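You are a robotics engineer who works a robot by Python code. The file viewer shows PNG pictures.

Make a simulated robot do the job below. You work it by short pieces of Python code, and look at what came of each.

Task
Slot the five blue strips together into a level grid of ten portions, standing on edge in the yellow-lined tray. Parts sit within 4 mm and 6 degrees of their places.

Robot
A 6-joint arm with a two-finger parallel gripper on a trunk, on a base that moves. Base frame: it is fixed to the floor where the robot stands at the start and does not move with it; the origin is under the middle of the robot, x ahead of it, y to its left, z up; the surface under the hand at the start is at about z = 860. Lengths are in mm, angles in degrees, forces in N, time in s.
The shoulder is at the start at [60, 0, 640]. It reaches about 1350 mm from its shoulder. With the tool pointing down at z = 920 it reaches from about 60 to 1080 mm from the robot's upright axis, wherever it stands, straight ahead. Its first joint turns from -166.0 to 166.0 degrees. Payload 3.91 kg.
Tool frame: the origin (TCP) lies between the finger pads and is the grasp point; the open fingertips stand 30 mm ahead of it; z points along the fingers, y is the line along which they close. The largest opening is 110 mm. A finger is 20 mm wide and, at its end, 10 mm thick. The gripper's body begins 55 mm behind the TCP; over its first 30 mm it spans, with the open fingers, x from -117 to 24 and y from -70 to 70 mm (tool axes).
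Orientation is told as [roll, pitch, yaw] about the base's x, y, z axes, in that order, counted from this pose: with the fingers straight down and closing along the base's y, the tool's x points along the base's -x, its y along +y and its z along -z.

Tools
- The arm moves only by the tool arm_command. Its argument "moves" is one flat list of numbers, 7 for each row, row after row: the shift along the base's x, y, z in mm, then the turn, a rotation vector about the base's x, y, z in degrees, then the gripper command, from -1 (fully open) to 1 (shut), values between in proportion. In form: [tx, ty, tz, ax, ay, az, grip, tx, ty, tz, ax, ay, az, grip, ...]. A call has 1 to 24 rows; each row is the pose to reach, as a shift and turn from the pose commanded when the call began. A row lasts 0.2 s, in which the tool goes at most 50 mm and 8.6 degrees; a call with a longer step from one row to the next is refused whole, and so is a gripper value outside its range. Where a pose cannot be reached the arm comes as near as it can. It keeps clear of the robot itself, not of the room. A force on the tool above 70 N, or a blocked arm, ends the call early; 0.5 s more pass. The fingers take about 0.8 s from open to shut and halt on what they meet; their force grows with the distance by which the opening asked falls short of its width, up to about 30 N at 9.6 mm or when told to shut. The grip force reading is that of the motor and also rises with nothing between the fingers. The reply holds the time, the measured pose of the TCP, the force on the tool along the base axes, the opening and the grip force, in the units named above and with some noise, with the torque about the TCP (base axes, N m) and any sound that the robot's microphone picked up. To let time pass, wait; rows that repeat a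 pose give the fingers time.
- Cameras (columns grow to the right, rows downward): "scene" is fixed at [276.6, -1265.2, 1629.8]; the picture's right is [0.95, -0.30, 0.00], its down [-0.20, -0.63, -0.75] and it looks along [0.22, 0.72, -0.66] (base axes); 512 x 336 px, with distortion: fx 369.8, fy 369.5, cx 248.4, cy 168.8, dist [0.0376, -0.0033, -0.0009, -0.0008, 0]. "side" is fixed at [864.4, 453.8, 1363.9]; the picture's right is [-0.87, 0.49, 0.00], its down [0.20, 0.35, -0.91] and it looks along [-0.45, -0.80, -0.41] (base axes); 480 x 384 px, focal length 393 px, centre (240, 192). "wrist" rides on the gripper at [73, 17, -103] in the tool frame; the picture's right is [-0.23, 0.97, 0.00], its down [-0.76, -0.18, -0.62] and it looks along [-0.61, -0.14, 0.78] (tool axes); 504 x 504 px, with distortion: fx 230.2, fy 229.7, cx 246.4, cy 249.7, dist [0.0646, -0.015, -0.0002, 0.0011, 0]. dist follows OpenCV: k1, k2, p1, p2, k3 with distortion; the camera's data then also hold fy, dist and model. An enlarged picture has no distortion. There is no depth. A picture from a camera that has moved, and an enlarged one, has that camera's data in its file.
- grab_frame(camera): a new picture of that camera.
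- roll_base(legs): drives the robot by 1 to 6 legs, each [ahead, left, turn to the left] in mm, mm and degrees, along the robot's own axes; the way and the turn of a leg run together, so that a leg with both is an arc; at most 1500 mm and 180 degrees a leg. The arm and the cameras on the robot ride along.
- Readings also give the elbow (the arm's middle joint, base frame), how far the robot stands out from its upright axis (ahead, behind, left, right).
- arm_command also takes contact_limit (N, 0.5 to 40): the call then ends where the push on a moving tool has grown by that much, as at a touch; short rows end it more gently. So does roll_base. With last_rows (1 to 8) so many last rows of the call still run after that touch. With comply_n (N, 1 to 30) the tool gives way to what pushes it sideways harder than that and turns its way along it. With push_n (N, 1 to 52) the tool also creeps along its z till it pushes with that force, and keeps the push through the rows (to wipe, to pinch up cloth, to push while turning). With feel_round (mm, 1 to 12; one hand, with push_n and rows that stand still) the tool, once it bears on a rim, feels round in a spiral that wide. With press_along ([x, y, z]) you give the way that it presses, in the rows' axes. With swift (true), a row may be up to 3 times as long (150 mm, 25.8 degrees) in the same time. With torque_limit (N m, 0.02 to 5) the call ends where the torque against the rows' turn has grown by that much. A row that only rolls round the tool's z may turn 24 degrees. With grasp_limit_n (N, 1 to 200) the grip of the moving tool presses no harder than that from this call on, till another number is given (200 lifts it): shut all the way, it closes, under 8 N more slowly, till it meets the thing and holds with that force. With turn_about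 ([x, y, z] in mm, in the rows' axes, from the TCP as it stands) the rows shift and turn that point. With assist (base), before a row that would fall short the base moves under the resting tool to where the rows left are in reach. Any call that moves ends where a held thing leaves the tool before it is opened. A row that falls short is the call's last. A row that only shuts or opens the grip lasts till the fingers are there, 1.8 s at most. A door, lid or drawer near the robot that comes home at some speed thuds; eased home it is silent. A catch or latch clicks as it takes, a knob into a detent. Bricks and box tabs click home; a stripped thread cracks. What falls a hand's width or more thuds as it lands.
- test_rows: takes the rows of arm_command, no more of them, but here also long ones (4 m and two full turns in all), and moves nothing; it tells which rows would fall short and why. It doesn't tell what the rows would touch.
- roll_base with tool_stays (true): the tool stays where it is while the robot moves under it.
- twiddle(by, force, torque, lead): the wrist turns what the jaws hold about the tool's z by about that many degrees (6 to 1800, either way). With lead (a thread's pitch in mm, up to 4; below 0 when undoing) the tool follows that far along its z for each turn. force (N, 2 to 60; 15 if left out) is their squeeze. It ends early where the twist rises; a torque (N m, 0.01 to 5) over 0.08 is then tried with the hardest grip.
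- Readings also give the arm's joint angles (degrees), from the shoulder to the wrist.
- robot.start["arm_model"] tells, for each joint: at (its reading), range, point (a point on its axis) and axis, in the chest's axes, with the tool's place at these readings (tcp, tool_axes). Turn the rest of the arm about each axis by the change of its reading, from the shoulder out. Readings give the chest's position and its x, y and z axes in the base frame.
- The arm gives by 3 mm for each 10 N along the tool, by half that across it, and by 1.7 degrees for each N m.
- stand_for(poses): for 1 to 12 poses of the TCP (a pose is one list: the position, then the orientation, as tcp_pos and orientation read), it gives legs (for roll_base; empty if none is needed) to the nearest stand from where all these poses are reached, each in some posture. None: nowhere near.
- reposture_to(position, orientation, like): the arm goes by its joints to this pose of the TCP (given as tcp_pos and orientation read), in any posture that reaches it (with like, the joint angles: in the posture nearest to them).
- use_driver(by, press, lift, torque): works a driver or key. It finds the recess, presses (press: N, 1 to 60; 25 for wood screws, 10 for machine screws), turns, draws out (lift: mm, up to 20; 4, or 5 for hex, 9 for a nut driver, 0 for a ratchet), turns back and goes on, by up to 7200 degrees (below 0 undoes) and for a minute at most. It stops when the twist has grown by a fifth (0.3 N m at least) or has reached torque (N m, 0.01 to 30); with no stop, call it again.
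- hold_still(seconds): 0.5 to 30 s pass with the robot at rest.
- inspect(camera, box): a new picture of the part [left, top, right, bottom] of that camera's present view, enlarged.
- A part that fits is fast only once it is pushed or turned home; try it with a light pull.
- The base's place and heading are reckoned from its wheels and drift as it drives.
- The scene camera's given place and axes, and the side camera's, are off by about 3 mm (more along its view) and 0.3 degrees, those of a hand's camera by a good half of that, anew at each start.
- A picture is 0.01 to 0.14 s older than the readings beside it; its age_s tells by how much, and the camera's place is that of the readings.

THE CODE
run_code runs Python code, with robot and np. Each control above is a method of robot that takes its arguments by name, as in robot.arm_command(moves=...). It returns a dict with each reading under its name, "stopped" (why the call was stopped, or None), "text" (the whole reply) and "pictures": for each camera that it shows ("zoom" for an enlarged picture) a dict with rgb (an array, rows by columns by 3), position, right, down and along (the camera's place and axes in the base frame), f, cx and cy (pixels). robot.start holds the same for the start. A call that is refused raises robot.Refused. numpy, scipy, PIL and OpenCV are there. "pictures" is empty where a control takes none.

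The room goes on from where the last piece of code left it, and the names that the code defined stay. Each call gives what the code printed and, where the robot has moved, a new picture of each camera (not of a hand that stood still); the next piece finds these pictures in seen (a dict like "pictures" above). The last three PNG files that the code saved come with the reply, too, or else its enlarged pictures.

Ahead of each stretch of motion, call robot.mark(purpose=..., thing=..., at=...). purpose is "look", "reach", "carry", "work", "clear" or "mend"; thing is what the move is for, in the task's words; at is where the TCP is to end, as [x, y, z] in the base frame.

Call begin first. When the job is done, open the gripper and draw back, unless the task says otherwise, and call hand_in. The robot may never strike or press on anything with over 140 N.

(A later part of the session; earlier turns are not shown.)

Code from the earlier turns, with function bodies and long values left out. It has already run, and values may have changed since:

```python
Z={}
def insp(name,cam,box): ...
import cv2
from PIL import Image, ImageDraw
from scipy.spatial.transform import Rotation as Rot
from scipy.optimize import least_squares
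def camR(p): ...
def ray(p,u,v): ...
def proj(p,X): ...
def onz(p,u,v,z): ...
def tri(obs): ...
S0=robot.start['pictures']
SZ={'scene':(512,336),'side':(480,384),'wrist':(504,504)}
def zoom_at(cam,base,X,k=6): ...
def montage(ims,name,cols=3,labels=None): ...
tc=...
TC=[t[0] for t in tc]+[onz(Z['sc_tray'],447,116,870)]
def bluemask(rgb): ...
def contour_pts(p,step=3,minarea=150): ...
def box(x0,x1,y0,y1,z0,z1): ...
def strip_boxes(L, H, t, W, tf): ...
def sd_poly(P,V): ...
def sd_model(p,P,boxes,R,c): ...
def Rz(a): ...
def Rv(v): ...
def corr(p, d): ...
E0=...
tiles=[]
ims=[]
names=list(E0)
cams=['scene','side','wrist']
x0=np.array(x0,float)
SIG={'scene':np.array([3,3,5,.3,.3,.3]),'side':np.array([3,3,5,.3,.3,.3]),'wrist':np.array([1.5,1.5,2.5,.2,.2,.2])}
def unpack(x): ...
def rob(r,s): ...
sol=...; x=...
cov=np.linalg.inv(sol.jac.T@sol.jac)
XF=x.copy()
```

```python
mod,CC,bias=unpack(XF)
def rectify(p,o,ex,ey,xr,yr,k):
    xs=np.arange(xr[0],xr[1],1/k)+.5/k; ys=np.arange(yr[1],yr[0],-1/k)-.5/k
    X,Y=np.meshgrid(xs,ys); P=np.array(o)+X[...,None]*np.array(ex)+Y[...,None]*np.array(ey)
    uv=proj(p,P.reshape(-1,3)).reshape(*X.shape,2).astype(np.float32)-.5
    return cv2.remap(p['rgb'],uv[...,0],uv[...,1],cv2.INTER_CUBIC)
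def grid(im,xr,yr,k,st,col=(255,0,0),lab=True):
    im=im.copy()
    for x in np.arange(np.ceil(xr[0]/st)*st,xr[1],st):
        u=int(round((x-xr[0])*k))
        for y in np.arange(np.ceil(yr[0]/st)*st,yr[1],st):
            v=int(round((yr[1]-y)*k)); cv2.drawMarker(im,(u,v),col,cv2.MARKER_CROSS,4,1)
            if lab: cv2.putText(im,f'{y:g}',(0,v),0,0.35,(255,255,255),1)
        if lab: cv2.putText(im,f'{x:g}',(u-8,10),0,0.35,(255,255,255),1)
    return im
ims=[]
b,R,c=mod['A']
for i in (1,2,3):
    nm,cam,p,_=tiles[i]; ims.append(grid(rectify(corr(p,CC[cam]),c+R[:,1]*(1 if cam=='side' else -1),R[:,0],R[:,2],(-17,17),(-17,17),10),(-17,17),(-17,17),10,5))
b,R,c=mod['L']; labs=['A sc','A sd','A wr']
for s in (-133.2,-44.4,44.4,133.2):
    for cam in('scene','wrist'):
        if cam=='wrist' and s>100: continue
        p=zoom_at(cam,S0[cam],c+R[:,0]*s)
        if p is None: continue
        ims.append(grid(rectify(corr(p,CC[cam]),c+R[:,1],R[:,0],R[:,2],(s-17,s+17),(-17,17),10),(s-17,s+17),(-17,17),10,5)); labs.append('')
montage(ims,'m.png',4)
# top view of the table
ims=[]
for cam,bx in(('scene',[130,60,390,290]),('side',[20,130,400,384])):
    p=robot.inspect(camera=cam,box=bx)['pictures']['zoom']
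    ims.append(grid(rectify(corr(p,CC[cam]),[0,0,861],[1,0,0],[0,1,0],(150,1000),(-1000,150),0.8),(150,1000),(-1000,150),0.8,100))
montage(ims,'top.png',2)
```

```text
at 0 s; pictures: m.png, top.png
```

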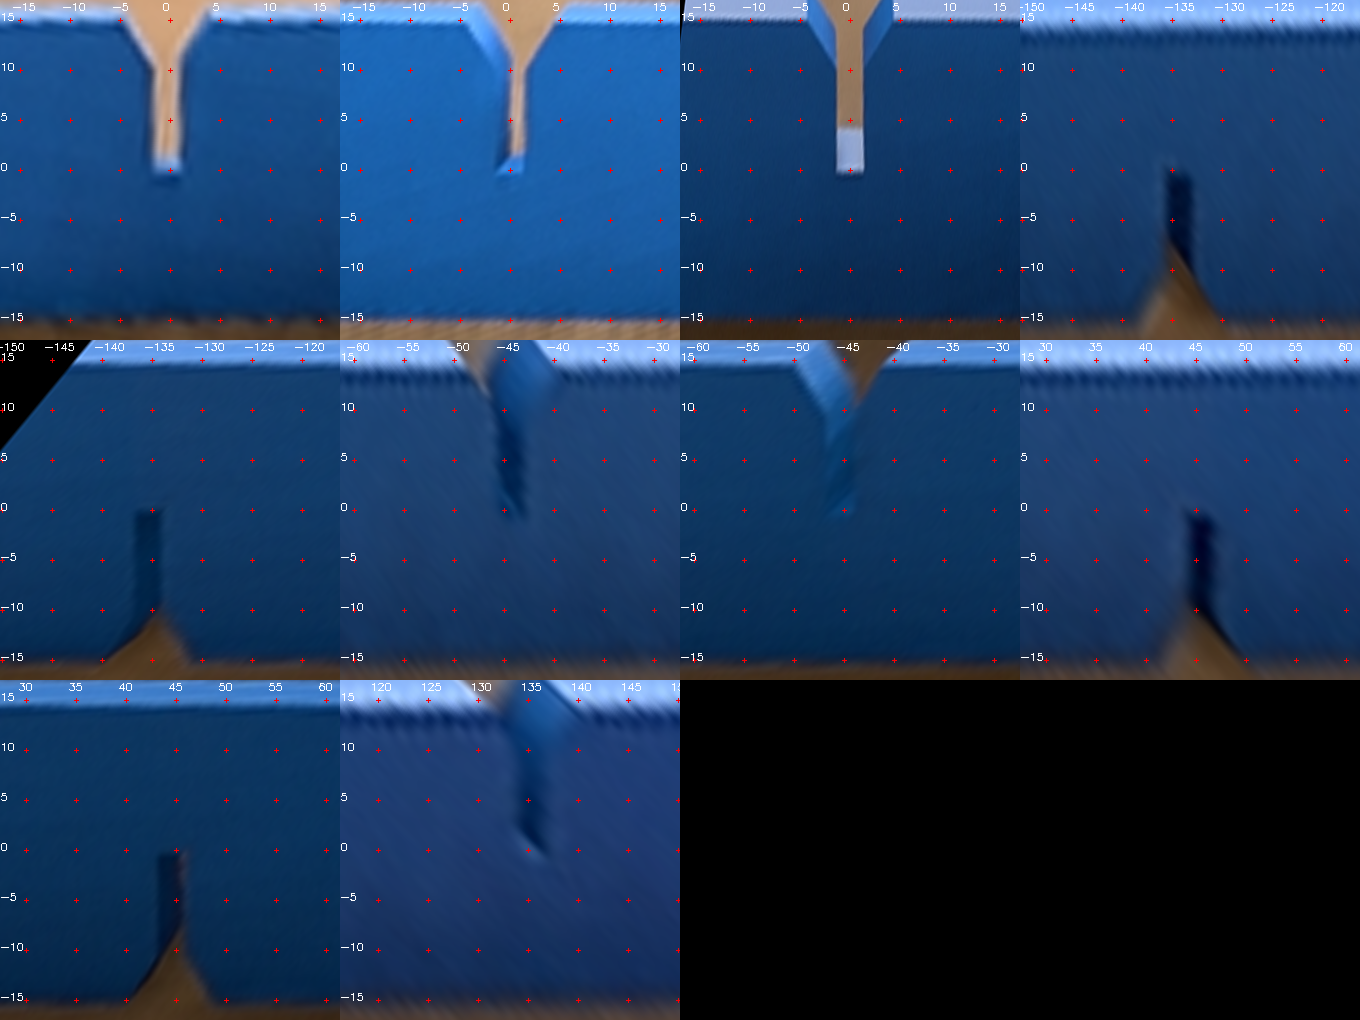

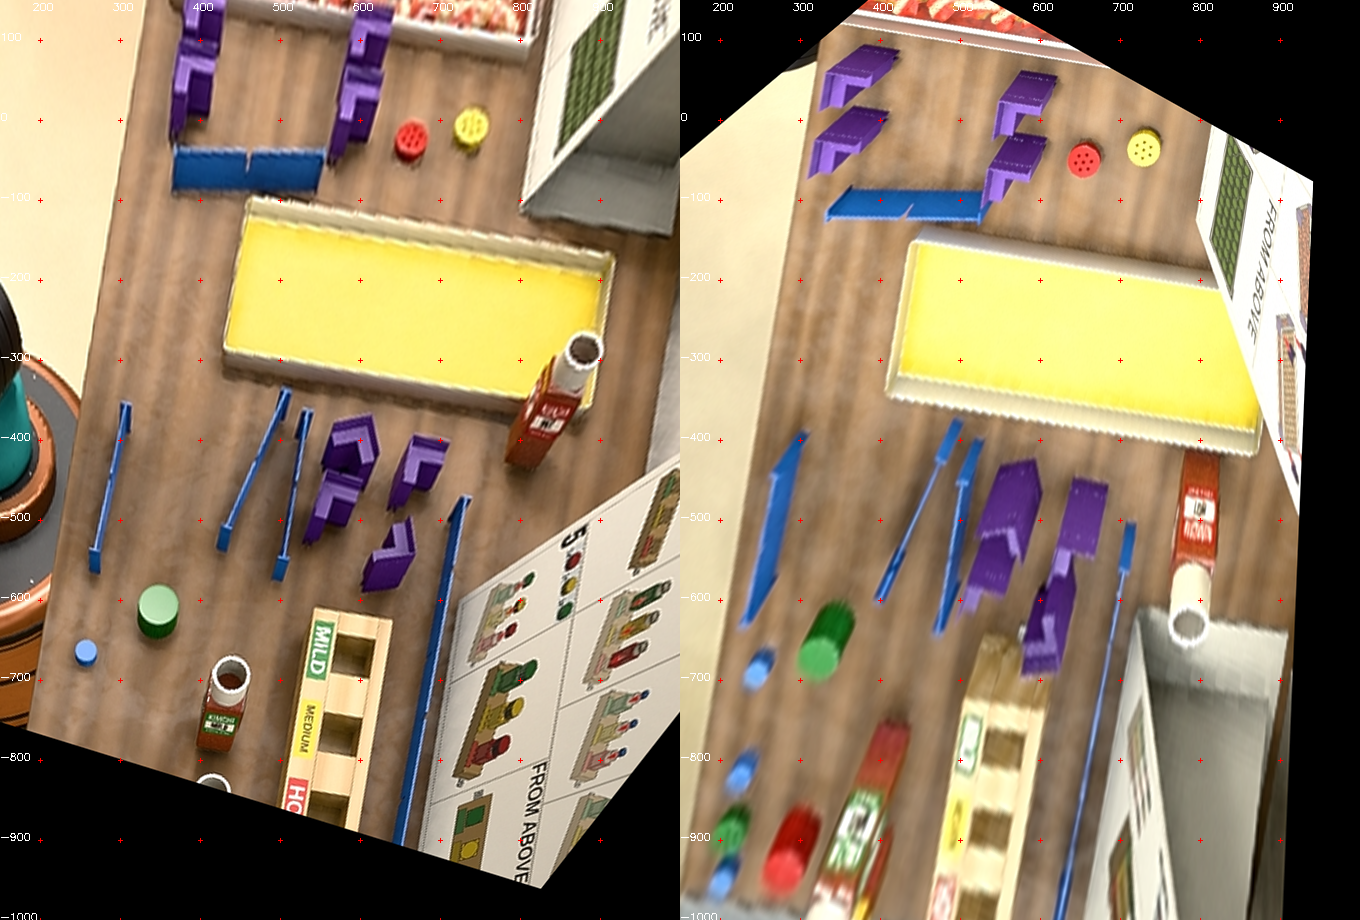

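```python
th=-9.4; Rt=Rz(th); ct=np.array([665.5,-254.5,0])
ims=[]
for zz in (881,863):
  for cam,idx in(('scene',(0,1,2,3)),('side',(0,1,2)),('wrist',(0,1))):
    for i in idx:
        sx,sy=[(-1,-1),(-1,1),(1,-1),(1,1)][i]
        xr=(sx*220-22,sx*220+22); yr=(sy*85-22,sy*85+22)
        im=grid(rectify(corr(Z[f'{cam}_tc{i}'],CC[cam]),ct+[0,0,zz],Rt[:,0],Rt[:,1],xr,yr,8),xr,yr,8,5)
        cv2.putText(im,f'{cam}{i} z{zz}',(100,180),0,0.6,(0,0,255),2)
        ims.append(im)
montage(ims[:9],'m1.png',3);montage(ims[9:],'m2.png',3)
```

```text
at 0 s; pictures: m1.png, m2.png
```

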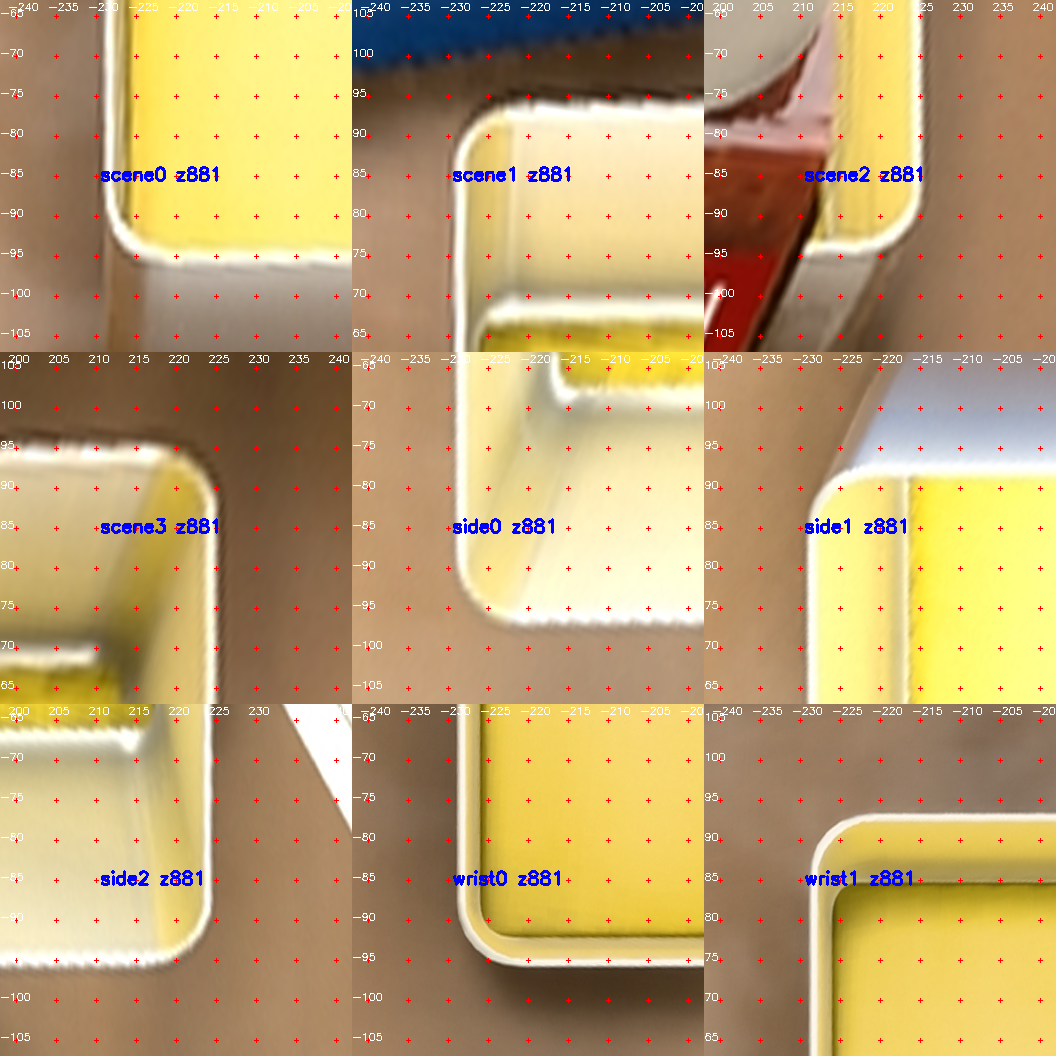

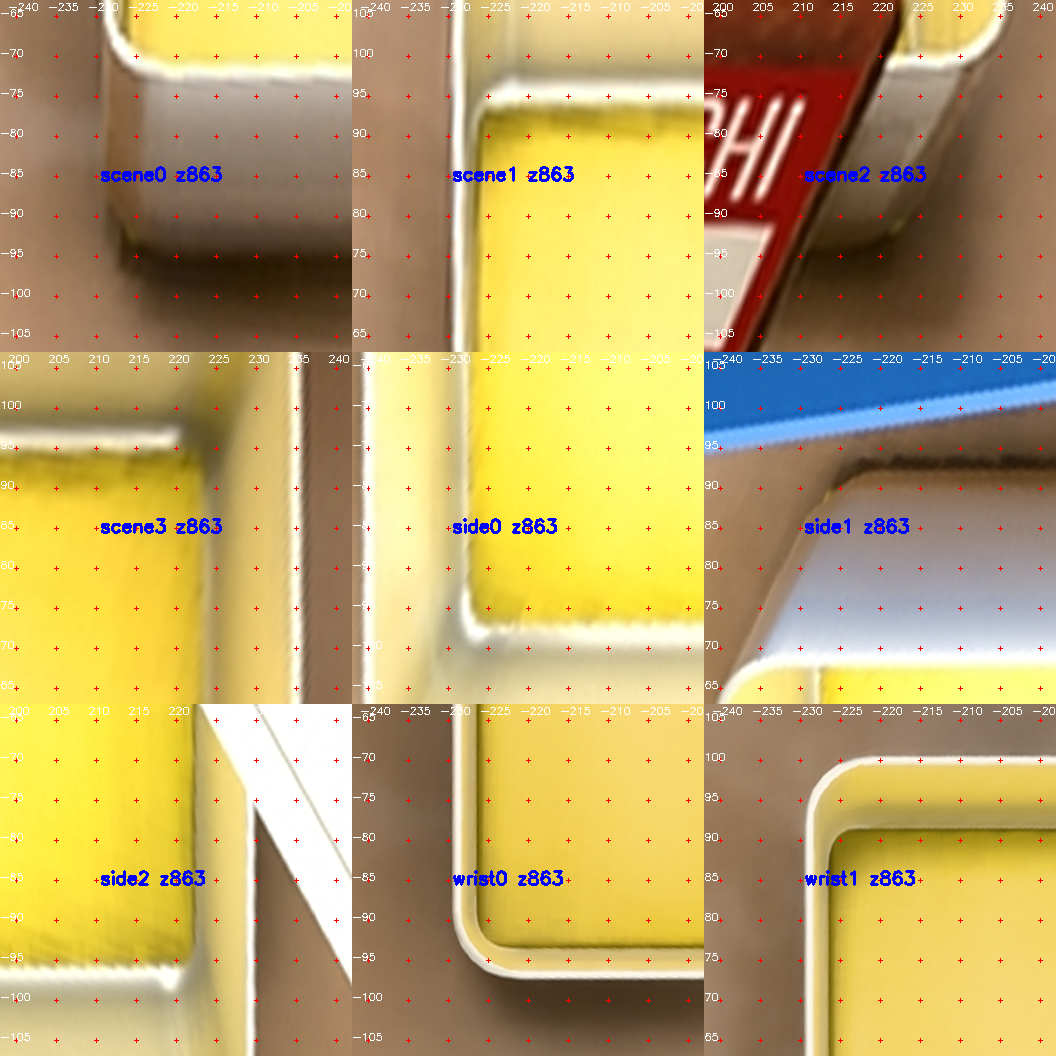

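```python
TH=-9.28; CT=ct+Rt@np.array([-2.15,-1.05,0]); RT=Rz(TH); print(CT)
a=insp('sd_hand','side',[130,0,290,128+30]); b_=insp('sc_hand','scene',[170,0,300,90]); c_=insp('sd_sign','side',[0,55,200,235])
tcp=np.array(robot.start['tcp_pos'])
ims=[]
for p,cam in((a,'side'),(b_,'scene')):
    ims.append(grid(rectify(corr(p,CC[cam]),tcp,[-1,0,0],[0,0,1],(-160,140),(-50,250),2),(-160,140),(-50,250),2,20))
montage(ims,'m1.png',2); montage([a['rgb'],b_['rgb'],c_['rgb']],'m2.png',3)
```

```text
[ 663.21 -255.18    0.  ]
sd_hand (384, 480, 3) {'position': array([ 864.4,  453.8, 1363.9]), 'right': array([-0.87,  0.49,  0.  ]), 'down': array([ 0.2 ,  0.35, -0.91]), 'along': array([-0.45, -0.8 , -0.41]), 'f': 955.5, 'cx': 312.9, 'cy': 466.6, 'age_s': 0.084}
sc_hand (333, 512, 3) {'position': array([  276.6, -1265.2,  1629.8]), 'right': array([ 0.95, -0.3 ,  0.  ]), 'down': array([-0.2 , -0.63, -0.75]), 'along': array([ 0.22,  0.72, -0.66]), 'f': 1384.0, 'cx': 305.6, 'cy': 626.6, 'age_s': 0.069}
sd_sign (384, 480, 3) {'position': array([ 864.4,  453.8, 1363.9]), 'right': array([-0.87,  0.49,  0.  ]), 'down': array([ 0.2 ,  0.35, -0.91]), 'along': array([-0.45, -0.8 , -0.41]), 'f': 838.8, 'cx': 512.0, 'cy': 292.3, 'age_s': 0.084}
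at 0 s; pictures: m1.png, m2.png
```

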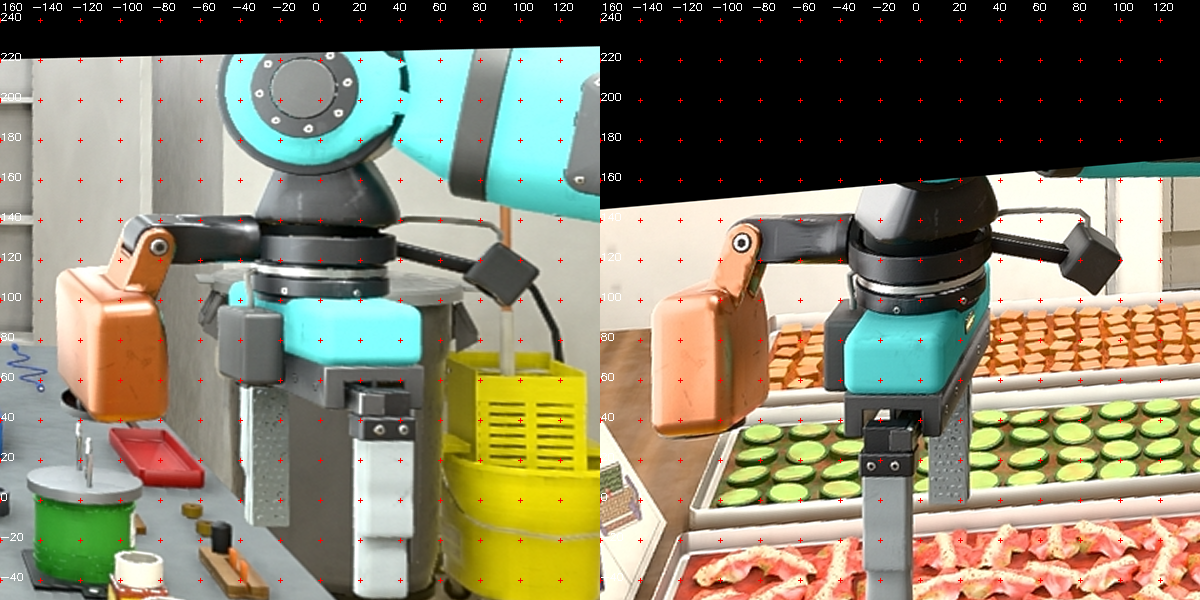

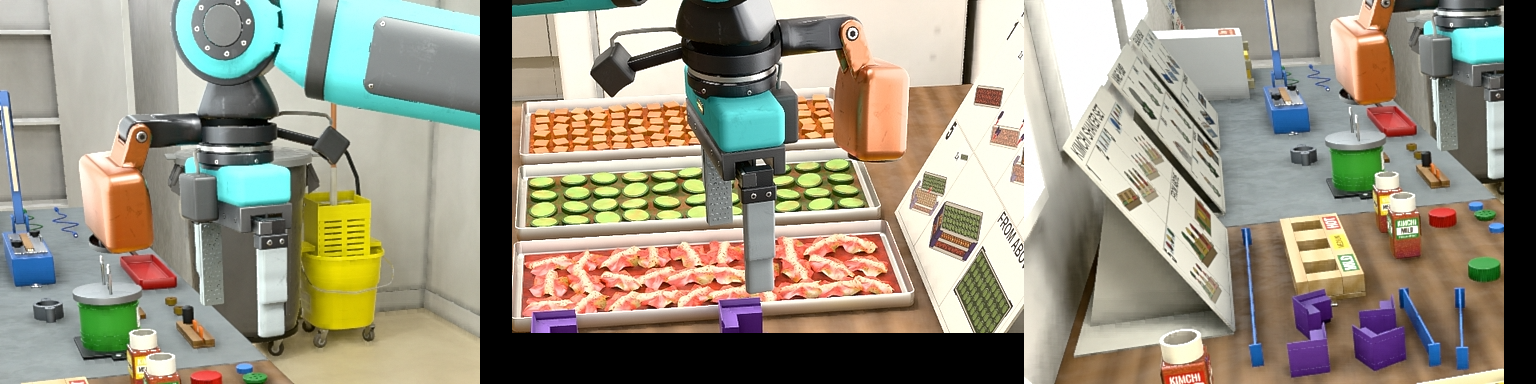

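```python
sc=corr(S0['scene'],CC['scene']); sd=corr(S0['side'],CC['side']); sg=corr(Z['sd_sign'],CC['side'])
def T(X): return RT.T@(np.array(X)-CT)
def Wd(x,y,z): return CT+RT@np.array([x,y,z],float)
for nm,obs in {'sign1 top':[(sc,401,114),(sg,38,150)],'sign1 foot':[(sc,328,193),(sg,210,332)],'bottle top':[(corr(Z['scene_tc2'],CC['scene']),188,88),(corr(Z['sd_long'],CC['side']),63,276)],
   'purple':[(corr(Z['sc_l1'],CC['scene']),131,139),(corr(Z['sd_long'],CC['side']),317,187)],
   'mild':[(sc,242,240),(sd,177,147)]}.items():
    X,e=tri(obs); print(nm,X,T(X),e)
print('sign2 foot',T(onz(sc,288,103,862)),'edge',T(onz(sc,157,140,862)),T(onz(sc,149,230,862)))
for nm in names: print(nm,T(mod[nm][2]))
AM=robot.start['arm_model']; J=[0,1,3,4,5,6]
q0=np.array(AM['at'])[J]; PT=np.array(AM['point'])[J]; AX=np.array(AM['axis'])[J]; AX/=np.linalg.norm(AX,axis=1)[:,None]; RG=np.array(AM['range'])[J]
CP=np.array(robot.start['chest position']); CA=np.array(robot.start['chest axes']).T
R0=np.diag([-1.,1,-1])
def fk(q,allp=False):
    R=np.eye(3); t=np.zeros(3); pts=[]
    for i in range(6):
        pts.append(CP+CA@(R@PT[i]+t))
        Ri=Rv(AX[i]*(q[i]-q0[i])); t=R@(PT[i]-Ri@PT[i])+t; R=R@Ri
    p=CP+CA@(R@np.array(AM['tcp'])+t); Rr=CA@R@np.array(AM['tool_axes']).T
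    return (p,Rr,np.array(pts)) if allp else (p,Rr)
def ik(p,R,qi):
    def f(q):
        a,b=fk(q); return np.r_[a-p,Rot.from_matrix(b@R.T).as_rotvec(degrees=True)*5]
    s=least_squares(f,qi); return s.x
def hand(yaw,tilt=0):
    # tilt>0: camera side (+x of the tool) goes down
    return Rz(yaw)@Rv([0,-tilt,0])@R0
print(fk(q0)); print(hand(0,30))
for nm,yaws in(('A',[-1,179]),('D',[80.6,-99.4]),('L',[79.5,-100.5]),('B',[78,-102]),('C',[66.2,-113.8])):
    for y in yaws:
        qi=q0.copy(); qi[5]=-y-50
        print(nm,y,ik(mod[nm][2]+[0,0,25],hand(y),qi))
```

```text
sign1 top [ 872.14 -629.01 1122.45] [ 266.48 -335.24 1122.45] [1.0, 1.0]
sign1 foot [ 723.99 -605.9   865.68] [ 116.55 -336.32  865.68] [1.7, 1.7]
bottle top [ 801.09 -416.39  962.29] [ 162.07 -136.86  962.29] [0.4, 0.4]
purple [ 645.86 -585.15  907.79] [  36.09 -328.45  907.79] [0.3, 0.3]
mild [ 418.47 -767.3   961.1 ] [-158.95 -544.88  961.1 ] [1.1, 1.1]
sign2 foot [112.89 174.54 862.  ] edge [-387.65   -2.59  862.  ] [-390.55 -401.56  862.  ]
A [-232.53  131.6   876.74]
B [-335.01 -280.53  876.74]
C [-165.31 -230.19  876.74]
D [-113.42 -253.31  876.74]
L [  86.43 -458.14  876.74]
(array([ 510.78, -295.68, 1172.06]), array([[-1., -0.,  0.],
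       [ 0.,  1., -0.],
       [-0., -0., -1.]]))
[[-0.87  0.    0.5 ]
 [ 0.    1.    0.  ]
 [-0.5   0.   -0.87]]
A -1 [ 12.56 -17.25 124.07  -0.    73.16 -11.56]
A 179 [  12.55  -17.23  124.06   -0.     73.16 -191.55]
D 80.6 [  47.19    7.91   99.02   -0.     73.06 -127.79]
D -99.4 [47.18  7.9  99.03 -0.   73.06 52.22]
L 79.5 [  49.53   37.84   54.29    0.     87.86 -129.03]
L -100.5 [49.53 37.81 54.33  0.   87.84 50.97]
B 78 [  64.48   -4.81  113.21   -0.     71.59 -142.48]
B -102 [ 64.47  -4.83 113.23  -0.    71.59  37.53]
C 66.2 [  48.47    2.73  105.17   -0.     72.09 -114.67]
C -113.8 [ 48.46   2.72 105.19  -0.    72.09  65.34]
at 0 s; pictures: none, as the robot has not moved
```

```python
np.set_printoptions(precision=3)
for i in range(3):
    r=robot.grab_frame(camera='wrist'); print({k:v for k,v in r.items() if k not in('pictures',)}); p=r['pictures']['wrist']; print(p['position'],p['right']*100,p['along']*100)
np.set_printoptions(precision=2)
ims=[]
for X in ([0,55,10],[0,-55,10]):
    ims.append(zoom_at('wrist',S0['wrist'],tcp+R0@np.array(X),3)['rgb'])
montage(ims,'m.png',2)
import time
```

```text
{'stopped': None, 'text': 'taken', 'taken': ''}
[ 442.3 -281.4 1272.6] [22.79 97.37  0.16] [ 60.63 -14.06 -78.27]
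{'stopped': None, 'text': 'taken', 'taken': ''}
[ 442.3 -281.4 1272.6] [22.79 97.37  0.16] [ 60.63 -14.06 -78.27]
{'stopped': None, 'text': 'taken', 'taken': ''}
[ 442.3 -281.4 1272.6] [22.79 97.37  0.16] [ 60.63 -14.06 -78.27]
at 0 s; pictures: m.png
```

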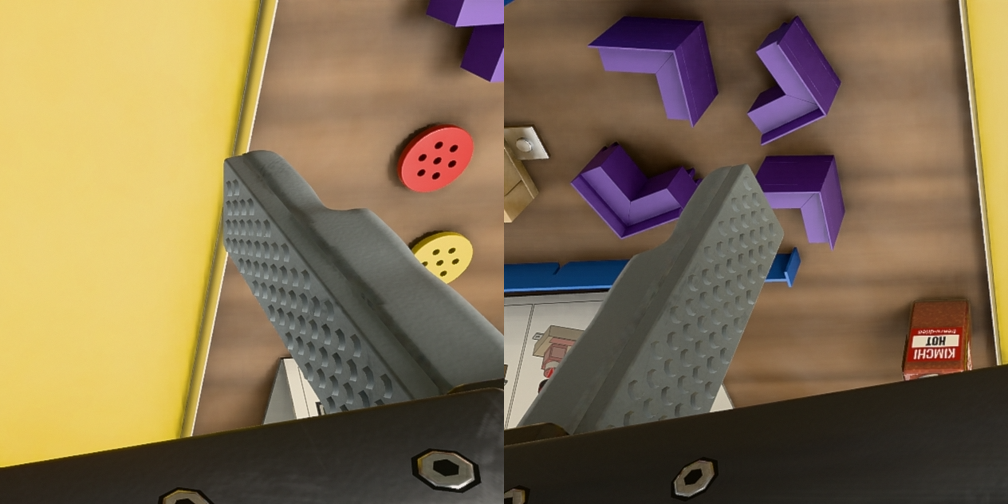

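```python
from scipy.interpolate import PchipInterpolator
def ori2R(o): return Rot.from_euler('xyz',o,degrees=True).as_matrix()@R0
def R2ori(R): return Rot.from_matrix(R@R0.T).as_euler('xyz',degrees=True)
PAD=18.0   # pinch point, along the tool's z
ST={'p':np.array(robot.start['tcp_pos'],float),'R':R0.copy(),'gap':110.,'last':robot.start}
def g_of(gap): return 1.0 if gap<=0 else float(np.clip(1-gap/55,-1,1))
def cur6():
    R=ST['R']; yaw,pit,roll=Rot.from_matrix(R@R0.T).as_euler('ZYX',degrees=True)
    return np.r_[ST['p']+R[:,2]*PAD,yaw,-pit,roll]
def pose6(w):
    R=Rot.from_euler('ZYX',[w[3],-w[4],w[5]],degrees=True).as_matrix()@R0
    return np.array(w[:3])-R[:,2]*PAD,R
def plan(wps,v=42.,w=7.8,start=None,gap0=None,ease=1.5):
    # wps: [x,y,z of the pinch point, yaw, tilt, gap(, roll)]
    s=cur6() if start is None else np.array(start,float)
    W=[np.r_[s,ST['gap'] if gap0 is None else gap0]]+[np.r_[a[:5],(a[6] if len(a)>6 else 0),a[5]] for a in wps]
    W=np.array(W,float)
    def cost(a,b):
        pa,Ra=pose6(a); pb,Rb=pose6(b)
        return max(np.linalg.norm(pa-pb)/v,np.degrees(Rot.from_matrix(Rb@Ra.T).magnitude())/w)
    u=np.r_[0,np.cumsum([max(cost(a,b),1e-3)**0.7 for a,b in zip(W[:-1],W[1:])])]
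    f=PchipInterpolator(u,W); uu=np.linspace(0,u[-1],300); D=f(uu)
    c=np.r_[0,np.cumsum([cost(a,b)+1e-9 for a,b in zip(D[:-1],D[1:])])]
    n=int(np.ceil(c[-1]+ease)); e=min(ease,n/2)+1e-6
    tt=np.linspace(0,n,50*n+1); sp=np.minimum(1,np.minimum(tt,n-tt)/e); S=np.cumsum(sp); S=S/S[-1]*c[-1]
    return f(np.interp(S[50::50],c,uu))
def rows_of(path):
    out=[]
    for a in path:
        p,R=pose6(a); out+=list(p-ST['p'])+list(Rot.from_matrix(R@ST['R'].T).as_rotvec(degrees=True))+[g_of(a[6])]
    return [round(float(x),3) for x in out]
LOG=[]
def show(r):
    print('t',r['time_s'],'tcp',r['tcp_pos'],r['orientation'],'| cmd',ST['p'],R2ori(ST['R']),'| F',r['wrist_force'],r['torque'],'gap',r['finger_gap'],r['grasp_force'],'q',r['joint angles'],'stopped',r['stopped'])
    ex={k:v for k,v in r.items() if k not in robot.start and k!='pictures'}
    if ex: print(ex)
def run(path,**kw):
    n=len(path); k=int(np.ceil(n/24))
    for part in np.array_split(np.array(path),k):
        r=robot.arm_command(moves=rows_of(part),**kw)
        ST['p'],ST['R']=pose6(part[-1]); ST['gap']=part[-1][6]; ST['last']=r
        LOG.append((ST['p'].copy(),ST['R'].copy(),r))
        if r['stopped']:
            show(r); print(r['text']); ST['p']=np.array(r['tcp_pos'],float); return r
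    show(r); return r
def go(wps,v=42.,w=7.8,ease=1.5,**kw): return run(plan(wps,v,w,ease=ease),**kw)
def grip(gap,n=1,**kw): return run([np.r_[cur6(),gap]]*n,**kw)
ZT=861.7
cA=mod['A'][2]; RA=mod['A'][1]; gA=cA+RA[:,0]*20
path=plan([[gA[0],gA[1],ZT+75,-0.95,0,30]]); print(len(path))
print(robot.test_rows(moves=rows_of(path))['text'])
robot.mark(purpose='reach',thing='first short blue strip',at=[float(gA[0]),float(gA[1]),900.])
r=run(path)
print(r['text']); print({k:v for k,v in r['pictures']['wrist'].items() if k!='rgb'})
```

```text
9
every row is in reach
t 3.1 tcp [474.0, -86.3, 955.1] [-0.3, 0.2, -1.0] | cmd [474.94 -88.14 954.7 ] [ 0.    0.   -0.95] | F [-0.4, 0.5, 0.9] [-0.02, 0.0, 0.03] gap 30.3 0.0 q [11.9, -16.5, 0.0, 117.5, -0.2, 79.0, -10.8] stopped None
{"joints allow a turn about the tool's z of": [180.0, -160.0]}
time_s: 3.1
tcp_pos: [474.0, -86.3, 955.1]
orientation: [-0.3, 0.2, -1.0]
wrist_force: [-0.4, 0.5, 0.9]
torque: [-0.02, 0.0, 0.03]
finger_gap: 30.3
grasp_force: 0.0
joint angles: [11.9, -16.5, 0.0, 117.5, -0.2, 79.0, -10.8]
elbow: [-62.2, 24.3, 1218.8]
joints allow a turn about the tool's z of: [180.0, -160.0]
robot x, y, heading: [0.9, -2.0, -0.3]
stands out: [598.0, 305.0, 305.0, 305.0]
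chest position: [60.0, 0.3, 640.5]
chest axes: [[1.0, 0.0, -0.0016], [0.0, 1.0, 0.0001], [0.0016, -0.0001, 1.0]]
Traceback (most recent call last):
  File "code15", line 55, in <module>
    print(r['text']); print({k:v for k,v in r['pictures']['wrist'].items() if k!='rgb'})
                                            ~~~~~~~~~~~~~^^^^^^^^^
KeyError: 'wrist'
at 3 s; pictures: scene, wrist, side
```

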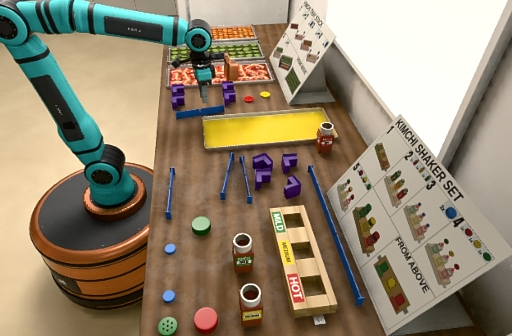

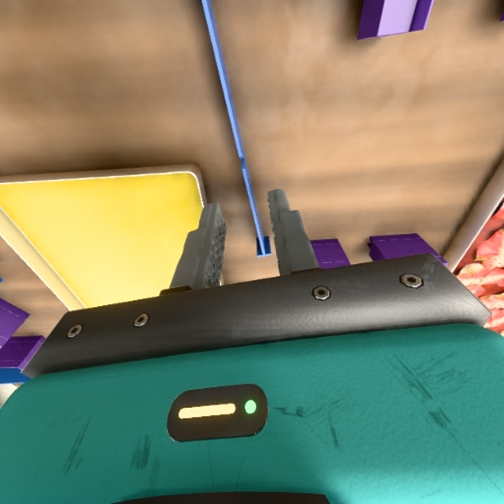

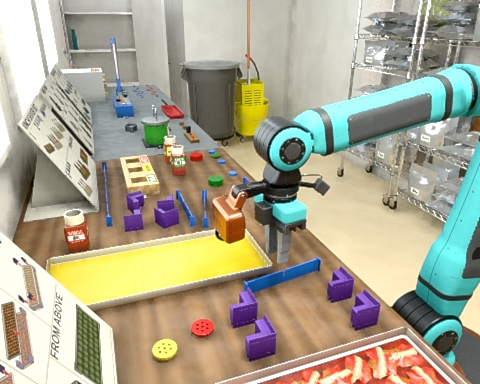

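```python
def meas(r=None):
    r=r or ST['last']; return np.array(r['tcp_pos'],float),ori2R(r['orientation'])
def camrel(p,r):
    t,R=meas(r); return R.T@(p['position']-t), camR(p)@R
for p,rr in((S0['wrist'],robot.start),(seen['wrist'],r)):
    a,b=camrel(p,rr); print(a,Rot.from_matrix(b).as_euler('xyz',degrees=True))
def finger_boxes(gap): return [box(-10,10,gap/2,gap/2+10,0,30),box(-10,10,-gap/2-10,-gap/2,0,30)]
ED=[(i,j) for i in range(8) for j in range(i+1,8) if bin(i^j).count('1')==1]
def draw(p,boxes,R,c,im=None,col=(255,0,0)):
    im=np.ascontiguousarray(p['rgb']).copy() if im is None else im
    for b in boxes:
        uv=proj(p,b@R.T+c)
        for i,j in ED: cv2.line(im,tuple(int(v) for v in np.round((uv[i]-.5)*16)),tuple(int(v) for v in np.round((uv[j]-.5)*16)),col,1,cv2.LINE_AA,4)
    return im
t,R=meas(); ims=[]
for cam in cams:
    p=corr(zoom_at(cam,seen[cam],t+R[:,2]*40,6 if cam!='wrist' else 4),CC[cam])
    im=draw(p,finger_boxes(30),R,t); ims.append(draw(p,*mod['A'],im=im,col=(255,255,0)))
montage(ims,'m.png',3)
W1=seen['wrist']; tilesW1=[]
for s in(-60,-20,20,70):
    p=zoom_at('wrist',W1,cA+RA[:,0]*s)
    if p is not None: tilesW1.append(('A','wrist',p,contour_pts(p)))
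```

```text
[  72.18   16.18 -104.05] [ -10.3    37.42 -106.67]
[  72.04   14.2  -106.12] [ -10.16   37.46 -106.7 ]
at 3 s; pictures: m.png
```

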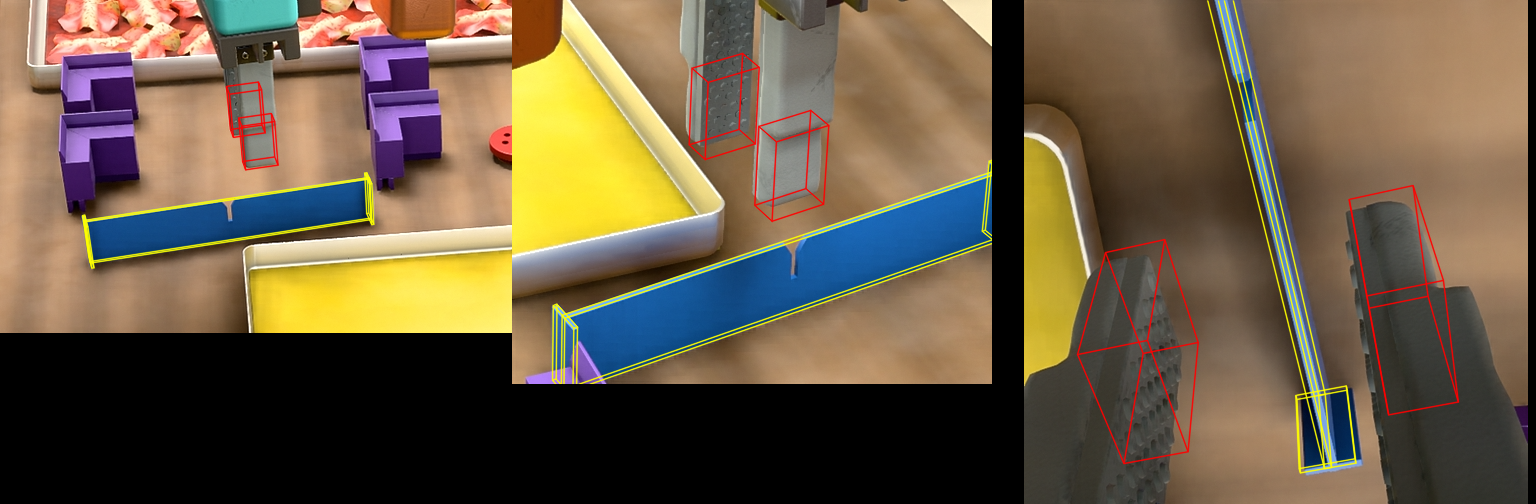

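```python
print(seen['wrist']['position'],tilesW1[0][2]['position'],seen['wrist']['age_s'])
CM_t=np.array([73,17,-103.]); CM_R=Rot.from_euler('xyz',[-10.23,37.44,-106.68],degrees=True).as_matrix(); print(CM_R*100)
def tool_from_cam(p):
    R=camR(p).T@CM_R; return np.array(p['position'])-R@CM_t,R
for p,rr in((S0['wrist'],robot.start),(seen['wrist'],r)):
    a,b=tool_from_cam(p); f=fk(np.array(rr['joint angles'])[J]); print(a,R2ori(b),rr['tcp_pos'],rr['orientation'],f[0],R2ori(f[1]))
ims=[]
for X in (Wd(-225,93,882),Wd(-225,0,882),Wd(-150,93,882)):
    p=zoom_at('wrist',W1,X); l=T(X); xr=(l[0]-22,l[0]+22); yr=(l[1]-22,l[1]+22)
    ims.append(grid(rectify(corr(p,CC['wrist']),CT+[0,0,881.7],RT[:,0],RT[:,1],xr,yr,10),xr,yr,10,5))
t,R=tool_from_cam(seen['wrist'])
for cam in cams:
    p=corr(zoom_at(cam,seen[cam],t+R[:,2]*30,6 if cam!='wrist' else 4),CC[cam])
    ims.append(draw(p,finger_boxes(30),R,t))
montage(ims,'m.png',3)
```

```text
[ 402.6  -70.3 1061.4] [ 402.6  -70.3 1061.4] 0.029
[[-22.79  97.37  -0.16]
 [-76.06 -17.9  -62.41]
 [-60.79 -14.1   78.14]]
[ 515.09 -298.35 1169.44] [0.03 0.12 0.  ] [514.3, -297.4, 1168.4] [0.1, 0.1, 0.0] [ 510.29 -295.98 1172.06] [-0.05 -0.08  0.  ]
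[474.95 -88.97 958.23] [-0.21  0.18 -1.01] [474.0, -86.3, 955.1] [-0.3, 0.2, -1.0] [471.79 -87.27 958.52] [-0.19  0.05 -1.06]
at 3 s; pictures: m.png
```

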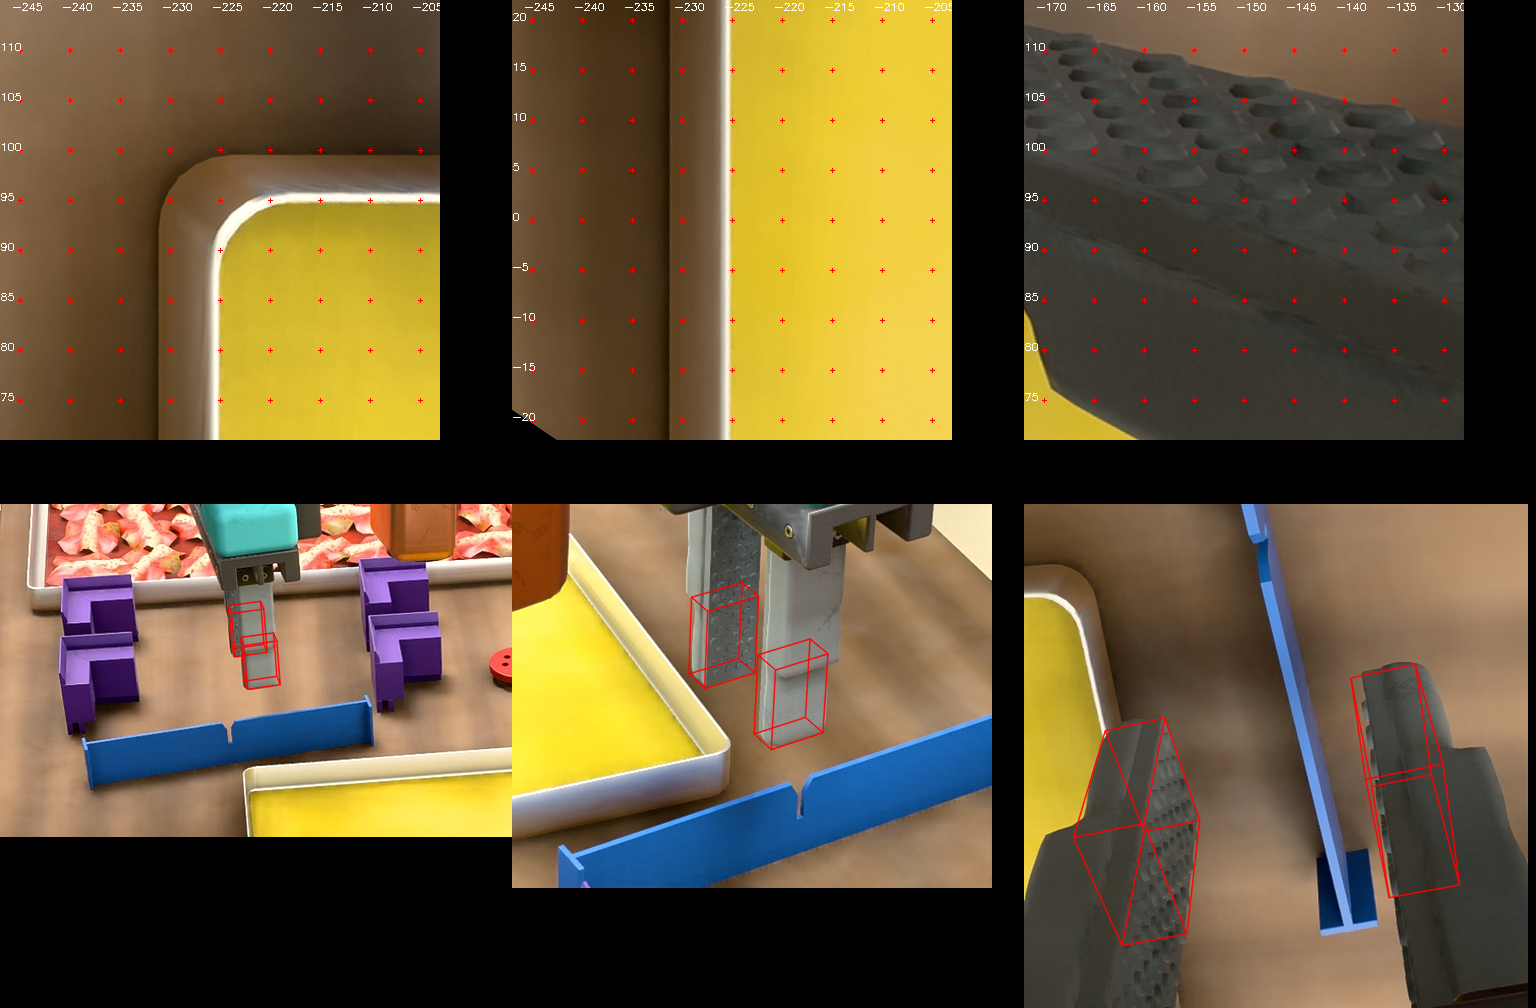

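```python
def actual():
    p=robot.grab_frame(camera='wrist')['pictures']['wrist']; t,R=tool_from_cam(p); return t,R,p
def sync(rot=False):
    t,R,p=actual(); print('actual-cmd',t-ST['p'],Rot.from_matrix(R@ST['R'].T).as_rotvec(degrees=True)); ST['p']=t.copy()
    if rot: ST['R']=R.copy()
sync()
go([[gA[0],gA[1]+0.5,ZT+21,-0.95,0,30]],v=25)
t,R,pw=actual(); print(t,R2ori(R))
tilesW2=[]
for s in(-75,-50,-20,10,70):
    p=zoom_at('wrist',pw,cA+RA[:,0]*s)
    if p is not None: tilesW2.append(('A','wrist',p,contour_pts(p)))
W2rim=[zoom_at('wrist',pw,X) for X in (Wd(-222,90,882),Wd(-225,0,882),Wd(-120,93,882))]
if not ST['last']['stopped'] and abs(t[1]-gA[1]-0.5)<2:
    grip(0)
    t,R,pw=actual(); print(t,R2ori(R))
```

```text
actual-cmd [ 0.01 -0.83  3.53] [-0.21  0.18 -0.06]
t 4.5 tcp [474.1, -86.1, 898.2] [-0.3, 0.2, -1.0] | cmd [474.94 -87.64 900.7 ] [ 0.    0.   -0.95] | F [-0.2, -0.3, -0.1] [-0.04, -0.02, 0.0] gap 30.3 0.0 q [11.6, -15.7, 0.0, 122.9, -0.2, 72.9, -10.5] stopped None
{"joints allow a turn about the tool's z of": [180.0, -160.0]}
[475.03 -86.33 900.35] [-0.19  0.32 -0.95]
t 5.0 tcp [473.9, -86.1, 898.2] [0.3, 0.2, -1.0] | cmd [474.94 -87.64 900.7 ] [ 0.    0.   -0.95] | F [-0.5, -0.1, 1.3] [0.01, -0.03, 0.0] gap 0.9 30.0 q [11.8, -15.7, 0.0, 122.9, 0.3, 72.9, -10.9] stopped None
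{'mean force': [-0.13, 0.18, 0.09], "joints allow a turn about the tool's z of": [180.0, -160.0]}
[474.99 -87.21 899.17] [ 0.15  0.22 -1.01]
at 5 s; pictures: scene, wrist, side, 100_zoom.png, 101_zoom.png, 102_zoom.png
```

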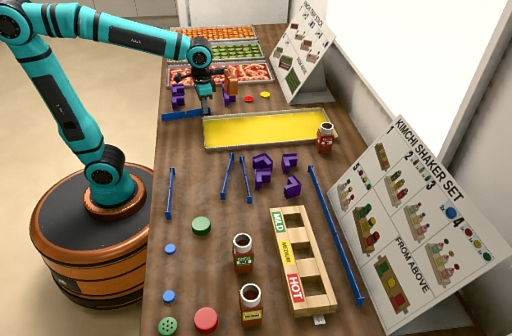

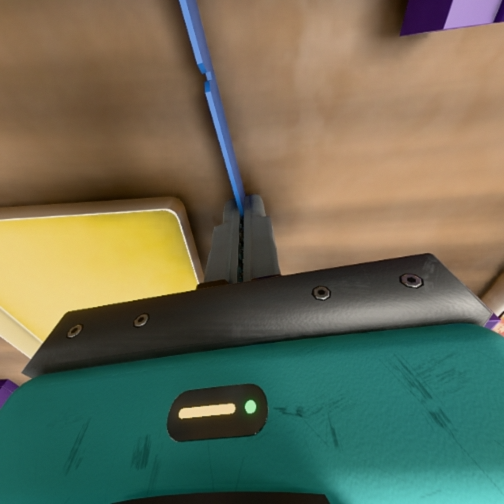

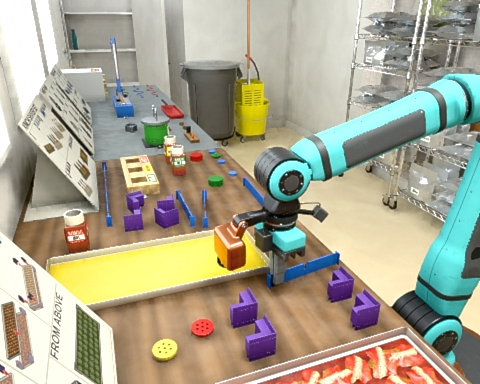

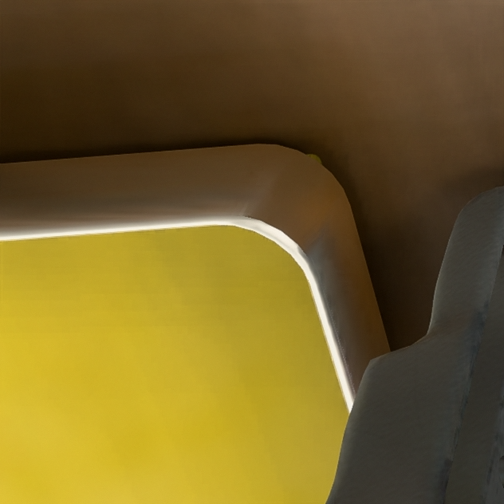

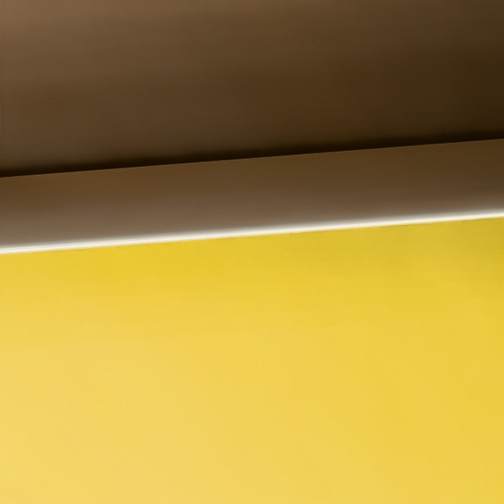

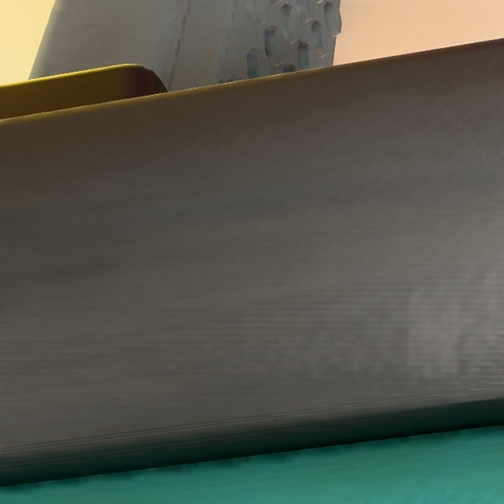

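```python
t,R,pw=actual(); ims=[]
for cam in cams:
    p=corr(zoom_at(cam,seen[cam],cA-RA[:,0]*(40 if cam!='wrist' else 10),4 if cam!='wrist' else 2),CC[cam])
    ims.append(p['rgb'])
ims+=[zoom_at('wrist',pw,t+R[:,2]*10,4)['rgb'],tilesW2[2][2]['rgb'],tilesW2[3][2]['rgb']]
montage(ims,'m.png',3); print(ST['last']['text'])
```

```text
time_s: 5.0
tcp_pos: [473.9, -86.1, 898.2]
orientation: [0.3, 0.2, -1.0]
wrist_force: [-0.5, -0.1, 1.3]
mean force: [-0.13, 0.18, 0.09]
torque: [0.01, -0.03, 0.0]
finger_gap: 0.9
grasp_force: 30.0
joint angles: [11.8, -15.7, 0.0, 122.9, 0.3, 72.9, -10.9]
elbow: [-52.9, 22.4, 1224.0]
joints allow a turn about the tool's z of: [180.0, -160.0]
robot x, y, heading: [0.9, -2.0, -0.3]
stands out: [597.0, 305.0, 305.0, 305.0]
chest position: [60.1, 0.3, 640.5]
chest axes: [[1.0, 0.0, -0.0017], [0.0, 1.0, 0.0002], [0.0017, -0.0002, 1.0]]
at 5 s; pictures: m.png
```

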